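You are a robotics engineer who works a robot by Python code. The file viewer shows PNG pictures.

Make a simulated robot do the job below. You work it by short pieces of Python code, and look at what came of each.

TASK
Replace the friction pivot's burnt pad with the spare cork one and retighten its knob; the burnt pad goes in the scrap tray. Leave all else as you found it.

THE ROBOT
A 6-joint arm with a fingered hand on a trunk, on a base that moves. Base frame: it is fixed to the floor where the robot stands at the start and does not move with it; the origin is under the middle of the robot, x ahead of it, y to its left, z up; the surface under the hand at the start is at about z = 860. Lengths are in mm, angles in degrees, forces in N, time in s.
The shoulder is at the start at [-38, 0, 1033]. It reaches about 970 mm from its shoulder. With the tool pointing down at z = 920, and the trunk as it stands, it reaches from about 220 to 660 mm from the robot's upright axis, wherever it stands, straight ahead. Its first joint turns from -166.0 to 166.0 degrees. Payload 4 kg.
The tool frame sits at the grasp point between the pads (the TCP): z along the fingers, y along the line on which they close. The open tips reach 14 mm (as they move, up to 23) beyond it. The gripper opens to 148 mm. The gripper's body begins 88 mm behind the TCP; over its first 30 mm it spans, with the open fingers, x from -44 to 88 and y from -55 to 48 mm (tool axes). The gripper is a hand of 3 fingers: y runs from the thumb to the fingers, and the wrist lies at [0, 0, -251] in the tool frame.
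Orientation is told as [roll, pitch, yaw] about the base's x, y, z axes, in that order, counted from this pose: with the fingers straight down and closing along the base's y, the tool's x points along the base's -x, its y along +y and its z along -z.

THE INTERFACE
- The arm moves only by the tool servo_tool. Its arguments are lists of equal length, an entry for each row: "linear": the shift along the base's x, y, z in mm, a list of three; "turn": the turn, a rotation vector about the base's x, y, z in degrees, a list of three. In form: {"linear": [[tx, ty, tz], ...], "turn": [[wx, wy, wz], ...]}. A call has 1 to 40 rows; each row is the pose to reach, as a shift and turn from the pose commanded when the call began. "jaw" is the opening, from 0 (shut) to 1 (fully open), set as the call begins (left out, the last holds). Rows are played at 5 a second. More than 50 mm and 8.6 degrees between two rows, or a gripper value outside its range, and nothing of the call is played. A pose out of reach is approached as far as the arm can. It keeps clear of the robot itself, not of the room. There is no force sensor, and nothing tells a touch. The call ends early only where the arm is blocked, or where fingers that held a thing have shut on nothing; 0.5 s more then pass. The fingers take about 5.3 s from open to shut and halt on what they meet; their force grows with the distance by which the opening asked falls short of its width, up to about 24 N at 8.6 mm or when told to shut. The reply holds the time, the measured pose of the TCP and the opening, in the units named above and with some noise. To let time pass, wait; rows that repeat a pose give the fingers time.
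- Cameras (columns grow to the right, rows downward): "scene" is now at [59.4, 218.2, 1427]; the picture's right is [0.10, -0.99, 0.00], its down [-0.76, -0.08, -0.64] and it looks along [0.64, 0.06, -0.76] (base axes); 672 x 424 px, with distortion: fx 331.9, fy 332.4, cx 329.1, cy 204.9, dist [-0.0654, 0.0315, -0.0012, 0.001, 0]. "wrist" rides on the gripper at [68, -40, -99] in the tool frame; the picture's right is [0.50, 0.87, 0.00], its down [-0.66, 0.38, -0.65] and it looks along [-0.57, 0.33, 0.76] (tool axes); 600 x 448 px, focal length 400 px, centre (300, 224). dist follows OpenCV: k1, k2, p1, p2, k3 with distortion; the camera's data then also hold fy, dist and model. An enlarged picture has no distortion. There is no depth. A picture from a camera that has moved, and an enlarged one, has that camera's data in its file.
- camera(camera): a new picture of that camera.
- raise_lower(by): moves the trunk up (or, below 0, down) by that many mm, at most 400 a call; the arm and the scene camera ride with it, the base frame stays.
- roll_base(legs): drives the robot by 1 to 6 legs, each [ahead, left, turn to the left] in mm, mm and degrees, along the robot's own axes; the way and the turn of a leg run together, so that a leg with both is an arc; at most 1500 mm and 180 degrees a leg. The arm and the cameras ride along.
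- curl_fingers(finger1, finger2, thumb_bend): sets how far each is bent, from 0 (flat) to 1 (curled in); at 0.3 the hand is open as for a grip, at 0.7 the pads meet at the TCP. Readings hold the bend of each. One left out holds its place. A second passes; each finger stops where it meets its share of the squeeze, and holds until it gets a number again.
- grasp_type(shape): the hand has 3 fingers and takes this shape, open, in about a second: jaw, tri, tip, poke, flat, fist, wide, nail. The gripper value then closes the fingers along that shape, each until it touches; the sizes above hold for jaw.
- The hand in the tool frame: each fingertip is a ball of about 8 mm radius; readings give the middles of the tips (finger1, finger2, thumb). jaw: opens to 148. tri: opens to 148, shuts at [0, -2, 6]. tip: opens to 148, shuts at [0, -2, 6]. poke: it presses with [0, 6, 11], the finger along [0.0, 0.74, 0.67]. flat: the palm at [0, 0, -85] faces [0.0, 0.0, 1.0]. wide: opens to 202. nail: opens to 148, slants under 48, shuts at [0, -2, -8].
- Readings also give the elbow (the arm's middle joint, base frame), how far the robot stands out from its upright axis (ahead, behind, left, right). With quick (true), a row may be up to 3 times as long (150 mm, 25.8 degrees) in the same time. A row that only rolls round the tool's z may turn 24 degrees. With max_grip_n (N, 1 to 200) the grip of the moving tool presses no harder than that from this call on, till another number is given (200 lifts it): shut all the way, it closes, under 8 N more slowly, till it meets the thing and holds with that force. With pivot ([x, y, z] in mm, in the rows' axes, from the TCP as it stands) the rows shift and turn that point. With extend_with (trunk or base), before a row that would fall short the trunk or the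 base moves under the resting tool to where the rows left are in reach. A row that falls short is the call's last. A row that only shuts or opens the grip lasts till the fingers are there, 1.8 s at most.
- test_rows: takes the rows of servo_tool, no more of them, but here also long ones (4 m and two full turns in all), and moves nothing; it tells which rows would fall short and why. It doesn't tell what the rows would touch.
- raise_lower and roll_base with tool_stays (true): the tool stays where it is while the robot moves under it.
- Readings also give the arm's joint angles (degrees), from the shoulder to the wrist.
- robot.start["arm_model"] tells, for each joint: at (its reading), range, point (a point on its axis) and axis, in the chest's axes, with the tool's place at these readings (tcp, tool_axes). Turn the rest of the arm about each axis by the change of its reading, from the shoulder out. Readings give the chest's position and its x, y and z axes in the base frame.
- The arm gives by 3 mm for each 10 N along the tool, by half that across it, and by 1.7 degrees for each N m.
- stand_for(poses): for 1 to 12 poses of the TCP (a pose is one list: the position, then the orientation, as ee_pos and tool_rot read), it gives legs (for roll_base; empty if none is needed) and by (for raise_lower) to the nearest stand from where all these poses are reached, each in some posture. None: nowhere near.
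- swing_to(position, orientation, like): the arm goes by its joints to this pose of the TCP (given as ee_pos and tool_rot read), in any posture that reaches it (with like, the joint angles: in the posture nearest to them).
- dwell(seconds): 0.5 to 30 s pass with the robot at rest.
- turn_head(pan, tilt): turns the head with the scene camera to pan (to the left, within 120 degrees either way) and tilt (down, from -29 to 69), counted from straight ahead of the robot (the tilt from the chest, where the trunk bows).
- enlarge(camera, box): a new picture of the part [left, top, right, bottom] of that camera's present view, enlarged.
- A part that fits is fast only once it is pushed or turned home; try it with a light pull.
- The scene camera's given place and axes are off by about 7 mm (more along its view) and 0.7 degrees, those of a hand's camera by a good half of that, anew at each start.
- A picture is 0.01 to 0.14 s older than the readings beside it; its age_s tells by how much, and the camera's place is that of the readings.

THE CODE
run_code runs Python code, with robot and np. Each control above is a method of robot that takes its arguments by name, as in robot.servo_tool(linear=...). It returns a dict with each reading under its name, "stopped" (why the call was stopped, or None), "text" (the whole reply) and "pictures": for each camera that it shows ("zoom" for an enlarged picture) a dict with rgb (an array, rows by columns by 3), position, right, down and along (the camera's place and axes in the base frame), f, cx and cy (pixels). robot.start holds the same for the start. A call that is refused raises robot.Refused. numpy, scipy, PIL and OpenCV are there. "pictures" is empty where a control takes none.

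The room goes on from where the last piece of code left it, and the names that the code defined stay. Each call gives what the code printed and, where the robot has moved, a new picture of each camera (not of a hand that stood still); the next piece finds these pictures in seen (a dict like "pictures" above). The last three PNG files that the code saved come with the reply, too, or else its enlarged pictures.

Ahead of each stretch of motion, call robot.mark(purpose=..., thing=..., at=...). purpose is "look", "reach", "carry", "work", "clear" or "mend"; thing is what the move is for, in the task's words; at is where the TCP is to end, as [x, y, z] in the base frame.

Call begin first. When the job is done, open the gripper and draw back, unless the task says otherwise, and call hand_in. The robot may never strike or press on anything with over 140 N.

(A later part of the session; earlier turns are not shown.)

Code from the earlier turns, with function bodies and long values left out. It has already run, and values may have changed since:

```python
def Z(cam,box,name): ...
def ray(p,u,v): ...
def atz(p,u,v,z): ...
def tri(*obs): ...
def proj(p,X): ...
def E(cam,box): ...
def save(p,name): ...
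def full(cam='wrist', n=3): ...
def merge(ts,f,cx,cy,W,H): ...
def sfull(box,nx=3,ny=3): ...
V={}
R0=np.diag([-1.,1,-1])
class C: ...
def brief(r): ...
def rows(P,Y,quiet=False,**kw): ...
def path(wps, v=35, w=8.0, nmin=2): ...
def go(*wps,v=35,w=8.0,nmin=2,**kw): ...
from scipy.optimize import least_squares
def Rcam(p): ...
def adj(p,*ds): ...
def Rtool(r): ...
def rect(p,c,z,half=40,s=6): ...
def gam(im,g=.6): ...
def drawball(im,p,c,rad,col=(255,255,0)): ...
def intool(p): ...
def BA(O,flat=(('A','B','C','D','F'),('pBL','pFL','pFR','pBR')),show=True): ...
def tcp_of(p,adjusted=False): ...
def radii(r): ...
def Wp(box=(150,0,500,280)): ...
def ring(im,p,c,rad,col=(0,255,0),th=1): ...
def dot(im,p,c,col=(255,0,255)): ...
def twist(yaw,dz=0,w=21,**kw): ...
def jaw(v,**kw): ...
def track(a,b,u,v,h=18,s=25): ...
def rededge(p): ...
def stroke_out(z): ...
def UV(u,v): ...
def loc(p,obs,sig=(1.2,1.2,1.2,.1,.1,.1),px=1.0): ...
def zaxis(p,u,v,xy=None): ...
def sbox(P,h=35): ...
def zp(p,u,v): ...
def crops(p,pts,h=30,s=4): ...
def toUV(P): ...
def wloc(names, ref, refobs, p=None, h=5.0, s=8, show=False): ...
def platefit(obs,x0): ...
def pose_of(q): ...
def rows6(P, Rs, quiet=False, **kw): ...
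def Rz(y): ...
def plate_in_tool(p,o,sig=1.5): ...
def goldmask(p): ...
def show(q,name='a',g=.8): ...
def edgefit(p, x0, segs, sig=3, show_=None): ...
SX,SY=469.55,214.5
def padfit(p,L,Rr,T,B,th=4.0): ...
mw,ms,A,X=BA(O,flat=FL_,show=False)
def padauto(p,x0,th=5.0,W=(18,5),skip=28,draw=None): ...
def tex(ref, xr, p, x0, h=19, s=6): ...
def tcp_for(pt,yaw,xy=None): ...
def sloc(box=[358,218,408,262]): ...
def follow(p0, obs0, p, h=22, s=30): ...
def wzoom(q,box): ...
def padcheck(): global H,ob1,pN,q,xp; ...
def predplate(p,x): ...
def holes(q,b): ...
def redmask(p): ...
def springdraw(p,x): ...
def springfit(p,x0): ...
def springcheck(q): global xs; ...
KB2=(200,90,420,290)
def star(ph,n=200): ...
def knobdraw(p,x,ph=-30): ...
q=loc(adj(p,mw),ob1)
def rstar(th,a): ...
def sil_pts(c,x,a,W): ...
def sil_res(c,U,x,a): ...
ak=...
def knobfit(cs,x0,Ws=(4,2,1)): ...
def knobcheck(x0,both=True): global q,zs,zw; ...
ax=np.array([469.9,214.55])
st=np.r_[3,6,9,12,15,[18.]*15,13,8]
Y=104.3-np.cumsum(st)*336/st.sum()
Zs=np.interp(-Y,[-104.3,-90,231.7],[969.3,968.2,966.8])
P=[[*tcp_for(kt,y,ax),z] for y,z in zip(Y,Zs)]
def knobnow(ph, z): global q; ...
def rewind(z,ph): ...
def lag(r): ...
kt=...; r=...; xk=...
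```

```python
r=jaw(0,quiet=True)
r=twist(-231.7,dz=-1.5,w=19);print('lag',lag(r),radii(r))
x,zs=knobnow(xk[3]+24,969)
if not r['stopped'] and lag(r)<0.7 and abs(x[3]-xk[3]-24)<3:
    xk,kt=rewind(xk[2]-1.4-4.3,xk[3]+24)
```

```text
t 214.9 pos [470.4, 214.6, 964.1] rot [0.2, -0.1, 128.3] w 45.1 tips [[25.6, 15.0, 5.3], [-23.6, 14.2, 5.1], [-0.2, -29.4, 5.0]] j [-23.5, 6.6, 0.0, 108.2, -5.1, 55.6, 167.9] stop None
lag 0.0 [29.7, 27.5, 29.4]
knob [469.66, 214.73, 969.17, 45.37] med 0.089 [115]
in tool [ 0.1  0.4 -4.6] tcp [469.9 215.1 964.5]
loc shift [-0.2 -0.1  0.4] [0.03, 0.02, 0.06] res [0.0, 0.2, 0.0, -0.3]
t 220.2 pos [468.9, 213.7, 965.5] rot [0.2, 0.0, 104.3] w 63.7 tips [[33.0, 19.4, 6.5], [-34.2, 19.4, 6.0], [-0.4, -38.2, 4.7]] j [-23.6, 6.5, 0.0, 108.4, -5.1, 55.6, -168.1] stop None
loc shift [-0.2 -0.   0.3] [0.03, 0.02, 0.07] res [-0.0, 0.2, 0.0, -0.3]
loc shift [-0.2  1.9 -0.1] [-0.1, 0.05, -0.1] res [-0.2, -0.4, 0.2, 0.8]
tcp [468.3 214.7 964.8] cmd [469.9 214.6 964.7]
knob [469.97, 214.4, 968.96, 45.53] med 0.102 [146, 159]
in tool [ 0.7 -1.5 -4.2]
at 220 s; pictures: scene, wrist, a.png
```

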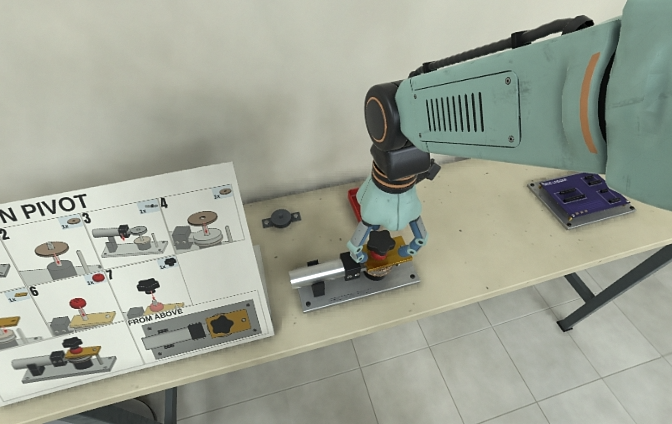

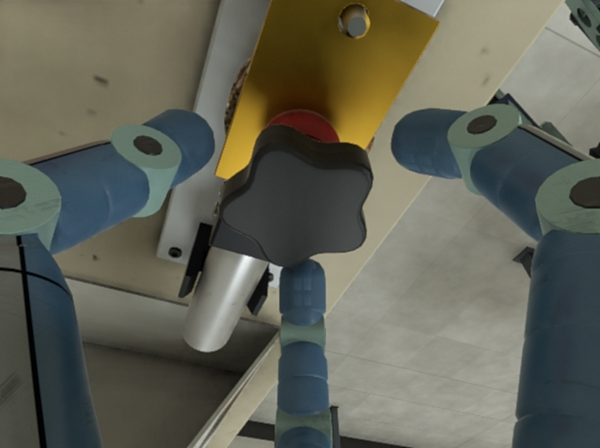

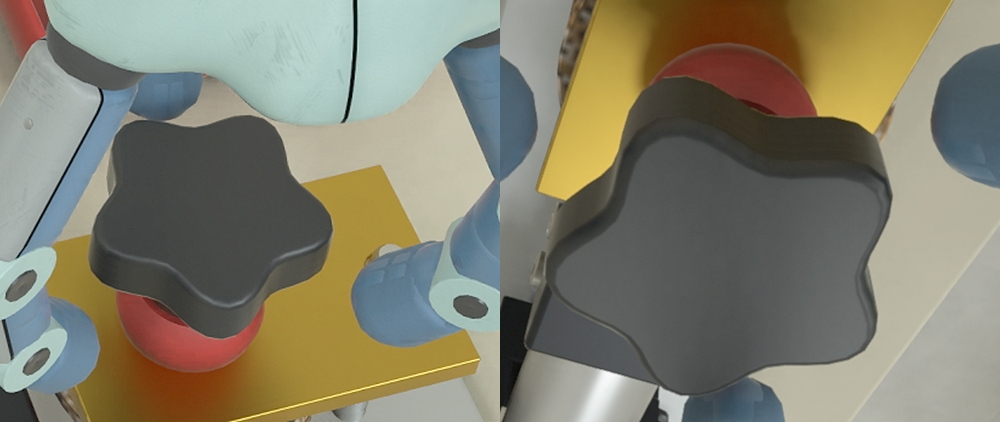

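```python
r=jaw(0);print(radii(r))
def kin(x0):
    c=intool(E('wrist',KB2))
    F=np.diag([-1.,1,-1]);c=dict(c)
    for k in('position','right','down','along'): c[k]=F@c[k]
    return knobfit([c],x0,(3,1.5,1)),c
k0,c0=kin([0,0,4.3,xk[3]-104.3]);k=k0
for step in(70,25,20,20,20,20):
    r=twist(C.yaw-step,dz=-step/240,w=12,quiet=True)
    k,c=kin(k);print('turned',round(104.3-C.yaw),'knob lag in hand',round(k[3]-k0[3],1),'wrist lag',lag(r),'phase',round((k[3]+r['tool_rot'][2])%72,1),radii(r))
    if r['stopped'] or k[3]-k0[3]>4 or lag(r)>.7: break
save(np.hstack([gam(c0['rgb']),gam(c['rgb'])]),'a')
```

```text
t 222.1 pos [469.0, 213.5, 965.2] rot [0.2, 0.0, 104.3] w 42.5 tips [[24.5, 14.7, 5.1], [-22.8, 13.7, 5.0], [-0.6, -29.1, 5.5]] j [-23.5, 6.5, 0.0, 108.4, -5.1, 55.6, -168.0] stop None
[28.6, 26.6, 29.1]
knob [-0.19, -1.53, 4.38, -58.55] med 0.115 [114]
knob [-0.18, -1.35, 4.52, -58.37] med 0.078 [113]
turned 70 knob lag in hand 0.2 wrist lag 0.0 phase 47.9 [28.6, 26.6, 27.7]
knob [-0.18, -1.39, 4.56, -58.04] med 0.093 [120]
turned 95 knob lag in hand 0.5 wrist lag 0.1 phase 23.4 [28.6, 26.6, 27.7]
knob [0.02, -1.58, 4.55, -58.28] med 0.08 [123]
turned 115 knob lag in hand 0.3 wrist lag 0.0 phase 3.0 [28.6, 27.2, 27.7]
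knob [-0.13, -1.83, 4.56, -57.42] med 0.066 [125]
turned 135 knob lag in hand 1.1 wrist lag 0.0 phase 55.9 [28.6, 26.6, 29.2]
knob [-0.46, -1.99, 4.46, -55.3] med 0.075 [122]
turned 155 knob lag in hand 3.3 wrist lag 0.3 phase 38.3 [28.9, 27.3, 29.1]
knob [-1.17, -2.01, 4.7, -52.01] med 0.086 [122]
turned 175 knob lag in hand 6.5 wrist lag 0.8 phase 22.1 [29.5, 25.9, 28.5]
at 229 s; pictures: scene, wrist, a.png
```

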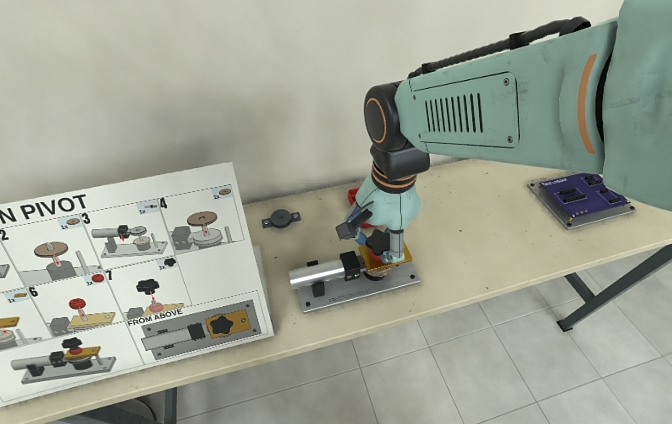

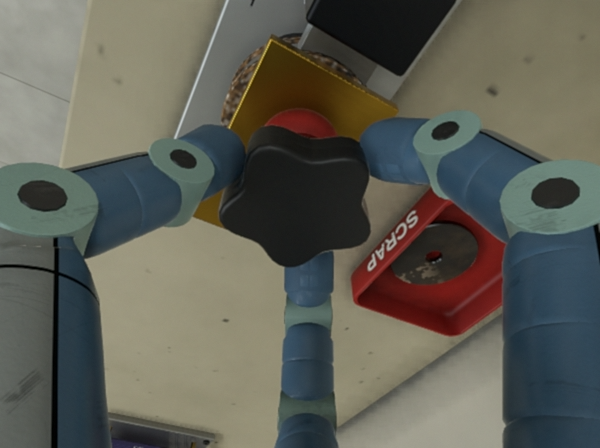

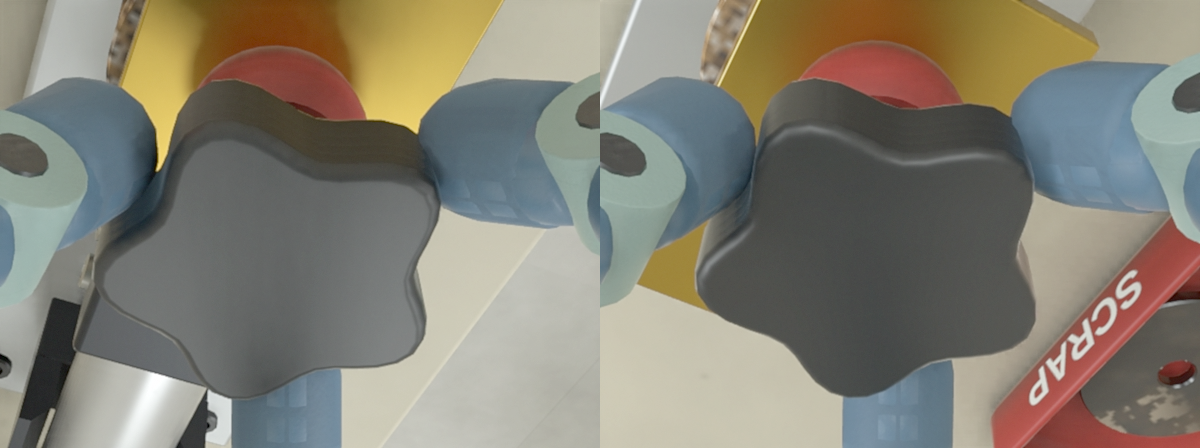

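```python
r=twist(C.yaw-22,dz=0,w=6)
k,c=kin([*k[:3],k[3]+3]);print('turned',round(104.3-C.yaw),'knob lag in hand',round(k[3]-k0[3],1),'wrist lag',lag(r),'phase',round((k[3]+r['tool_rot'][2])%72,1),radii(r))
save(gam(c['rgb']),'a')
```

```text
t 230.3 pos [471.3, 211.8, 964.3] rot [0.3, 0.1, -91.4] w 43.0 tips [[26.3, 13.3, 5.0], [-20.6, 15.1, 4.8], [0.1, -28.5, 5.1]] j [-23.4, 6.5, 0.0, 108.5, -5.3, 55.0, 27.6] stop None
knob [-1.57, -2.03, 4.84, -47.76] med 0.075 [120]
turned 197 knob lag in hand 10.8 wrist lag 1.3 phase 4.8 [29.5, 25.5, 28.5]
at 230 s; pictures: scene, wrist, a.png
```

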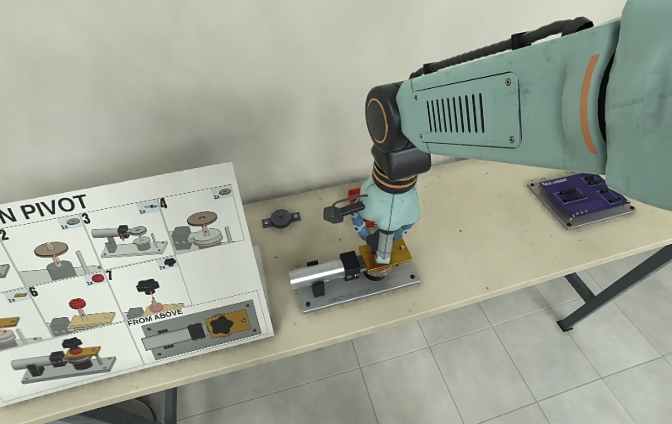

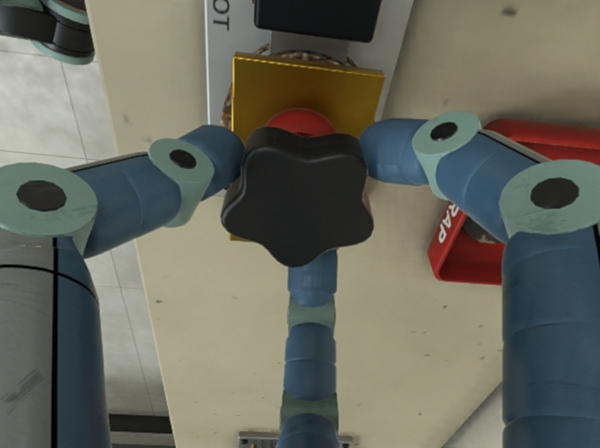

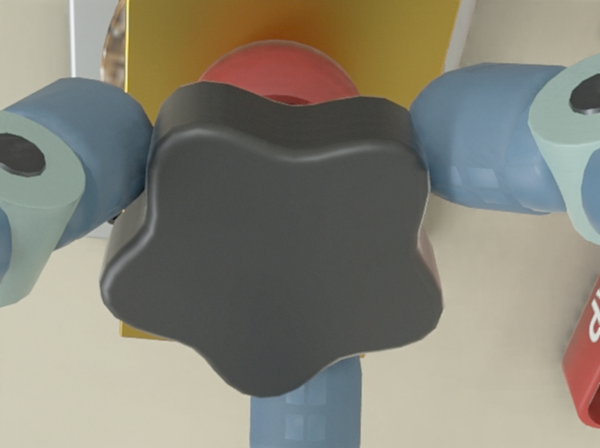

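```python
def zonly(c,x0):
    x=np.array(x0,float)
    for W in(2,1):
        U=sil_pts(c,x,ak,W);s=least_squares(lambda v:sil_res(c,U,np.r_[x[0],v],ak),x[1:],loss='cauchy',f_scale=.15);x=np.r_[x[0],s.x]
    return np.round(x,2).tolist(),len(U),np.median(np.abs(s.fun)).round(2)
zs=sloc([358,216,410,266])
print('start',zonly(A['s1'],[469.95,214.4,968.5,3.7]),'now',zonly(zs,[469.95,214.4,968.2,4.5]))
save(gam(zs['rgb'],.7),'a')
```

```text
loc shift [-0.2 -0.1  0.3] [0.03, 0.02, 0.07] res [-0.0, 0.2, 0.0, -0.3]
start ([469.95, 214.62, 968.55, 3.52], 214, np.float64(0.11)) now ([469.95, 214.33, 968.2, 4.3], 93, np.float64(0.12))
at 230 s; pictures: a.png
```

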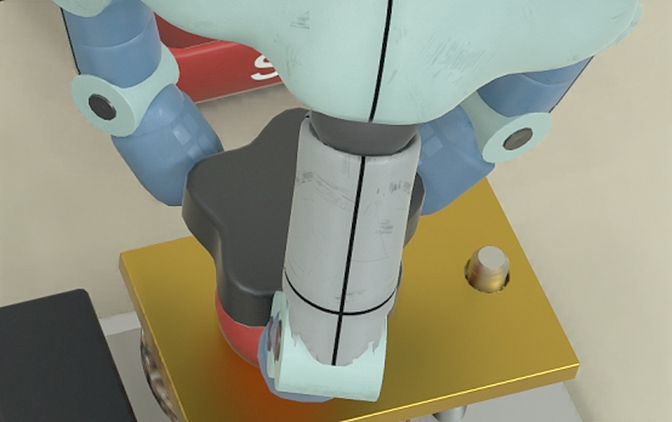

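```python
robot.mark(purpose='clear',thing="friction pivot's knob",at=[450,130,1120])
r=jaw(0.45,quiet=True)
r=go((*C.p[:2],1020,C.yaw),(450,130,1120,-80),v=30,jaw=0.8)
V['s7']=sfull([255,175,430,320],2,2)
save(V['s7'],'a')
zs=sloc([352,222,416,285]);print(zonly(zs,[469.95,214.4,968.2,4.5]));save(gam(zs['rgb'],.8),'b')
for n,uv in dict(sFL=(387,690),tray=(800,262),tray2=(610,110),block=(603,548),tube=(295,530),plate=(701,516),sheet=(72,701),holder=(169,264)).items(): print(n,track(V['s1'],V['s7'],*uv))
```

```text
t 234.1 pos [448.5, 128.7, 1121.1] rot [0.2, 0.0, -80.2] w 117.0 tips [[57.9, 33.3, 6.2], [-58.9, 34.5, 6.5], [-0.7, -66.8, 6.0]] j [-13.5, -7.5, 0.0, 98.8, -2.5, 78.2, 4.1] stop None
loc shift [-0.2 -0.   0.4] [0.04, 0.02, 0.08] res [-0.0, 0.3, 0.0, -0.3]
([469.95, 214.38, 968.57, 5.42], 183, np.float64(0.09))
sFL (-0.2, 0.4, 0.98)
tray (-7.5, -3.1, 0.96)
tray2 (-5.2, -3.4, 0.99)
block (-0.2, 0.7, 0.95)
tube (0.0, 0.1, 0.99)
plate (-1.3, -0.1, 0.87)
sheet (-0.1, 0.3, 0.94)
holder (-0.2, 0.9, 0.62)
at 234 s; pictures: scene, wrist, a.png, b.png
```

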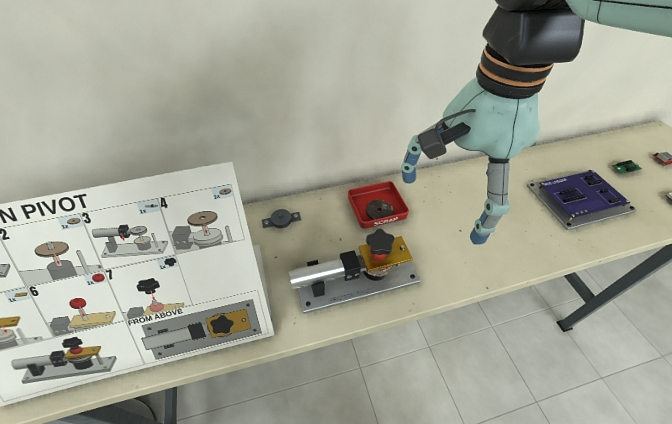

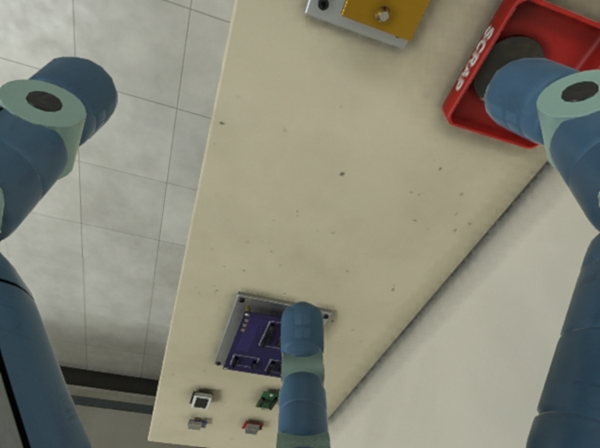

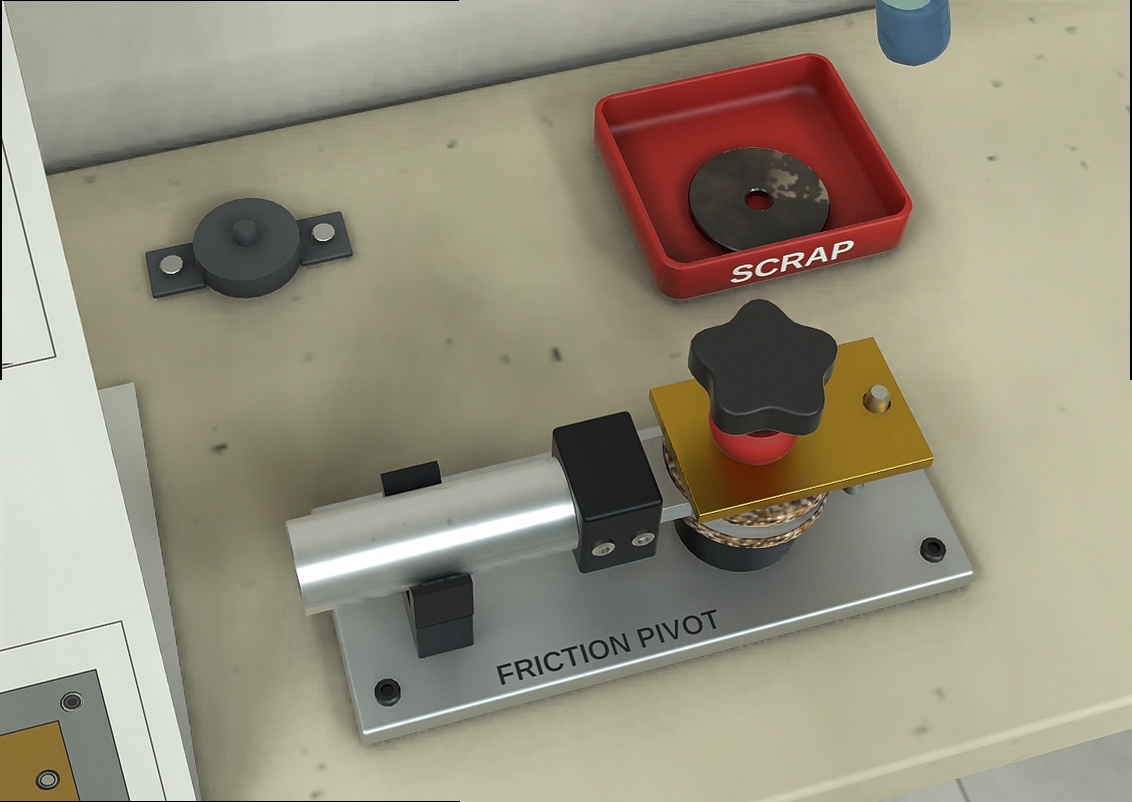

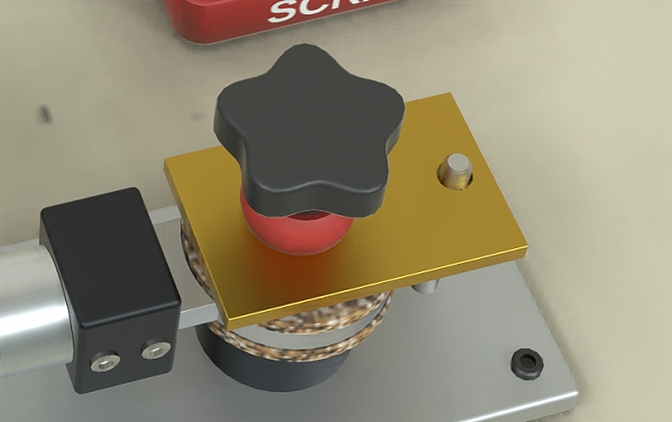

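Request:
hand_in()

```text
Handed in.
```

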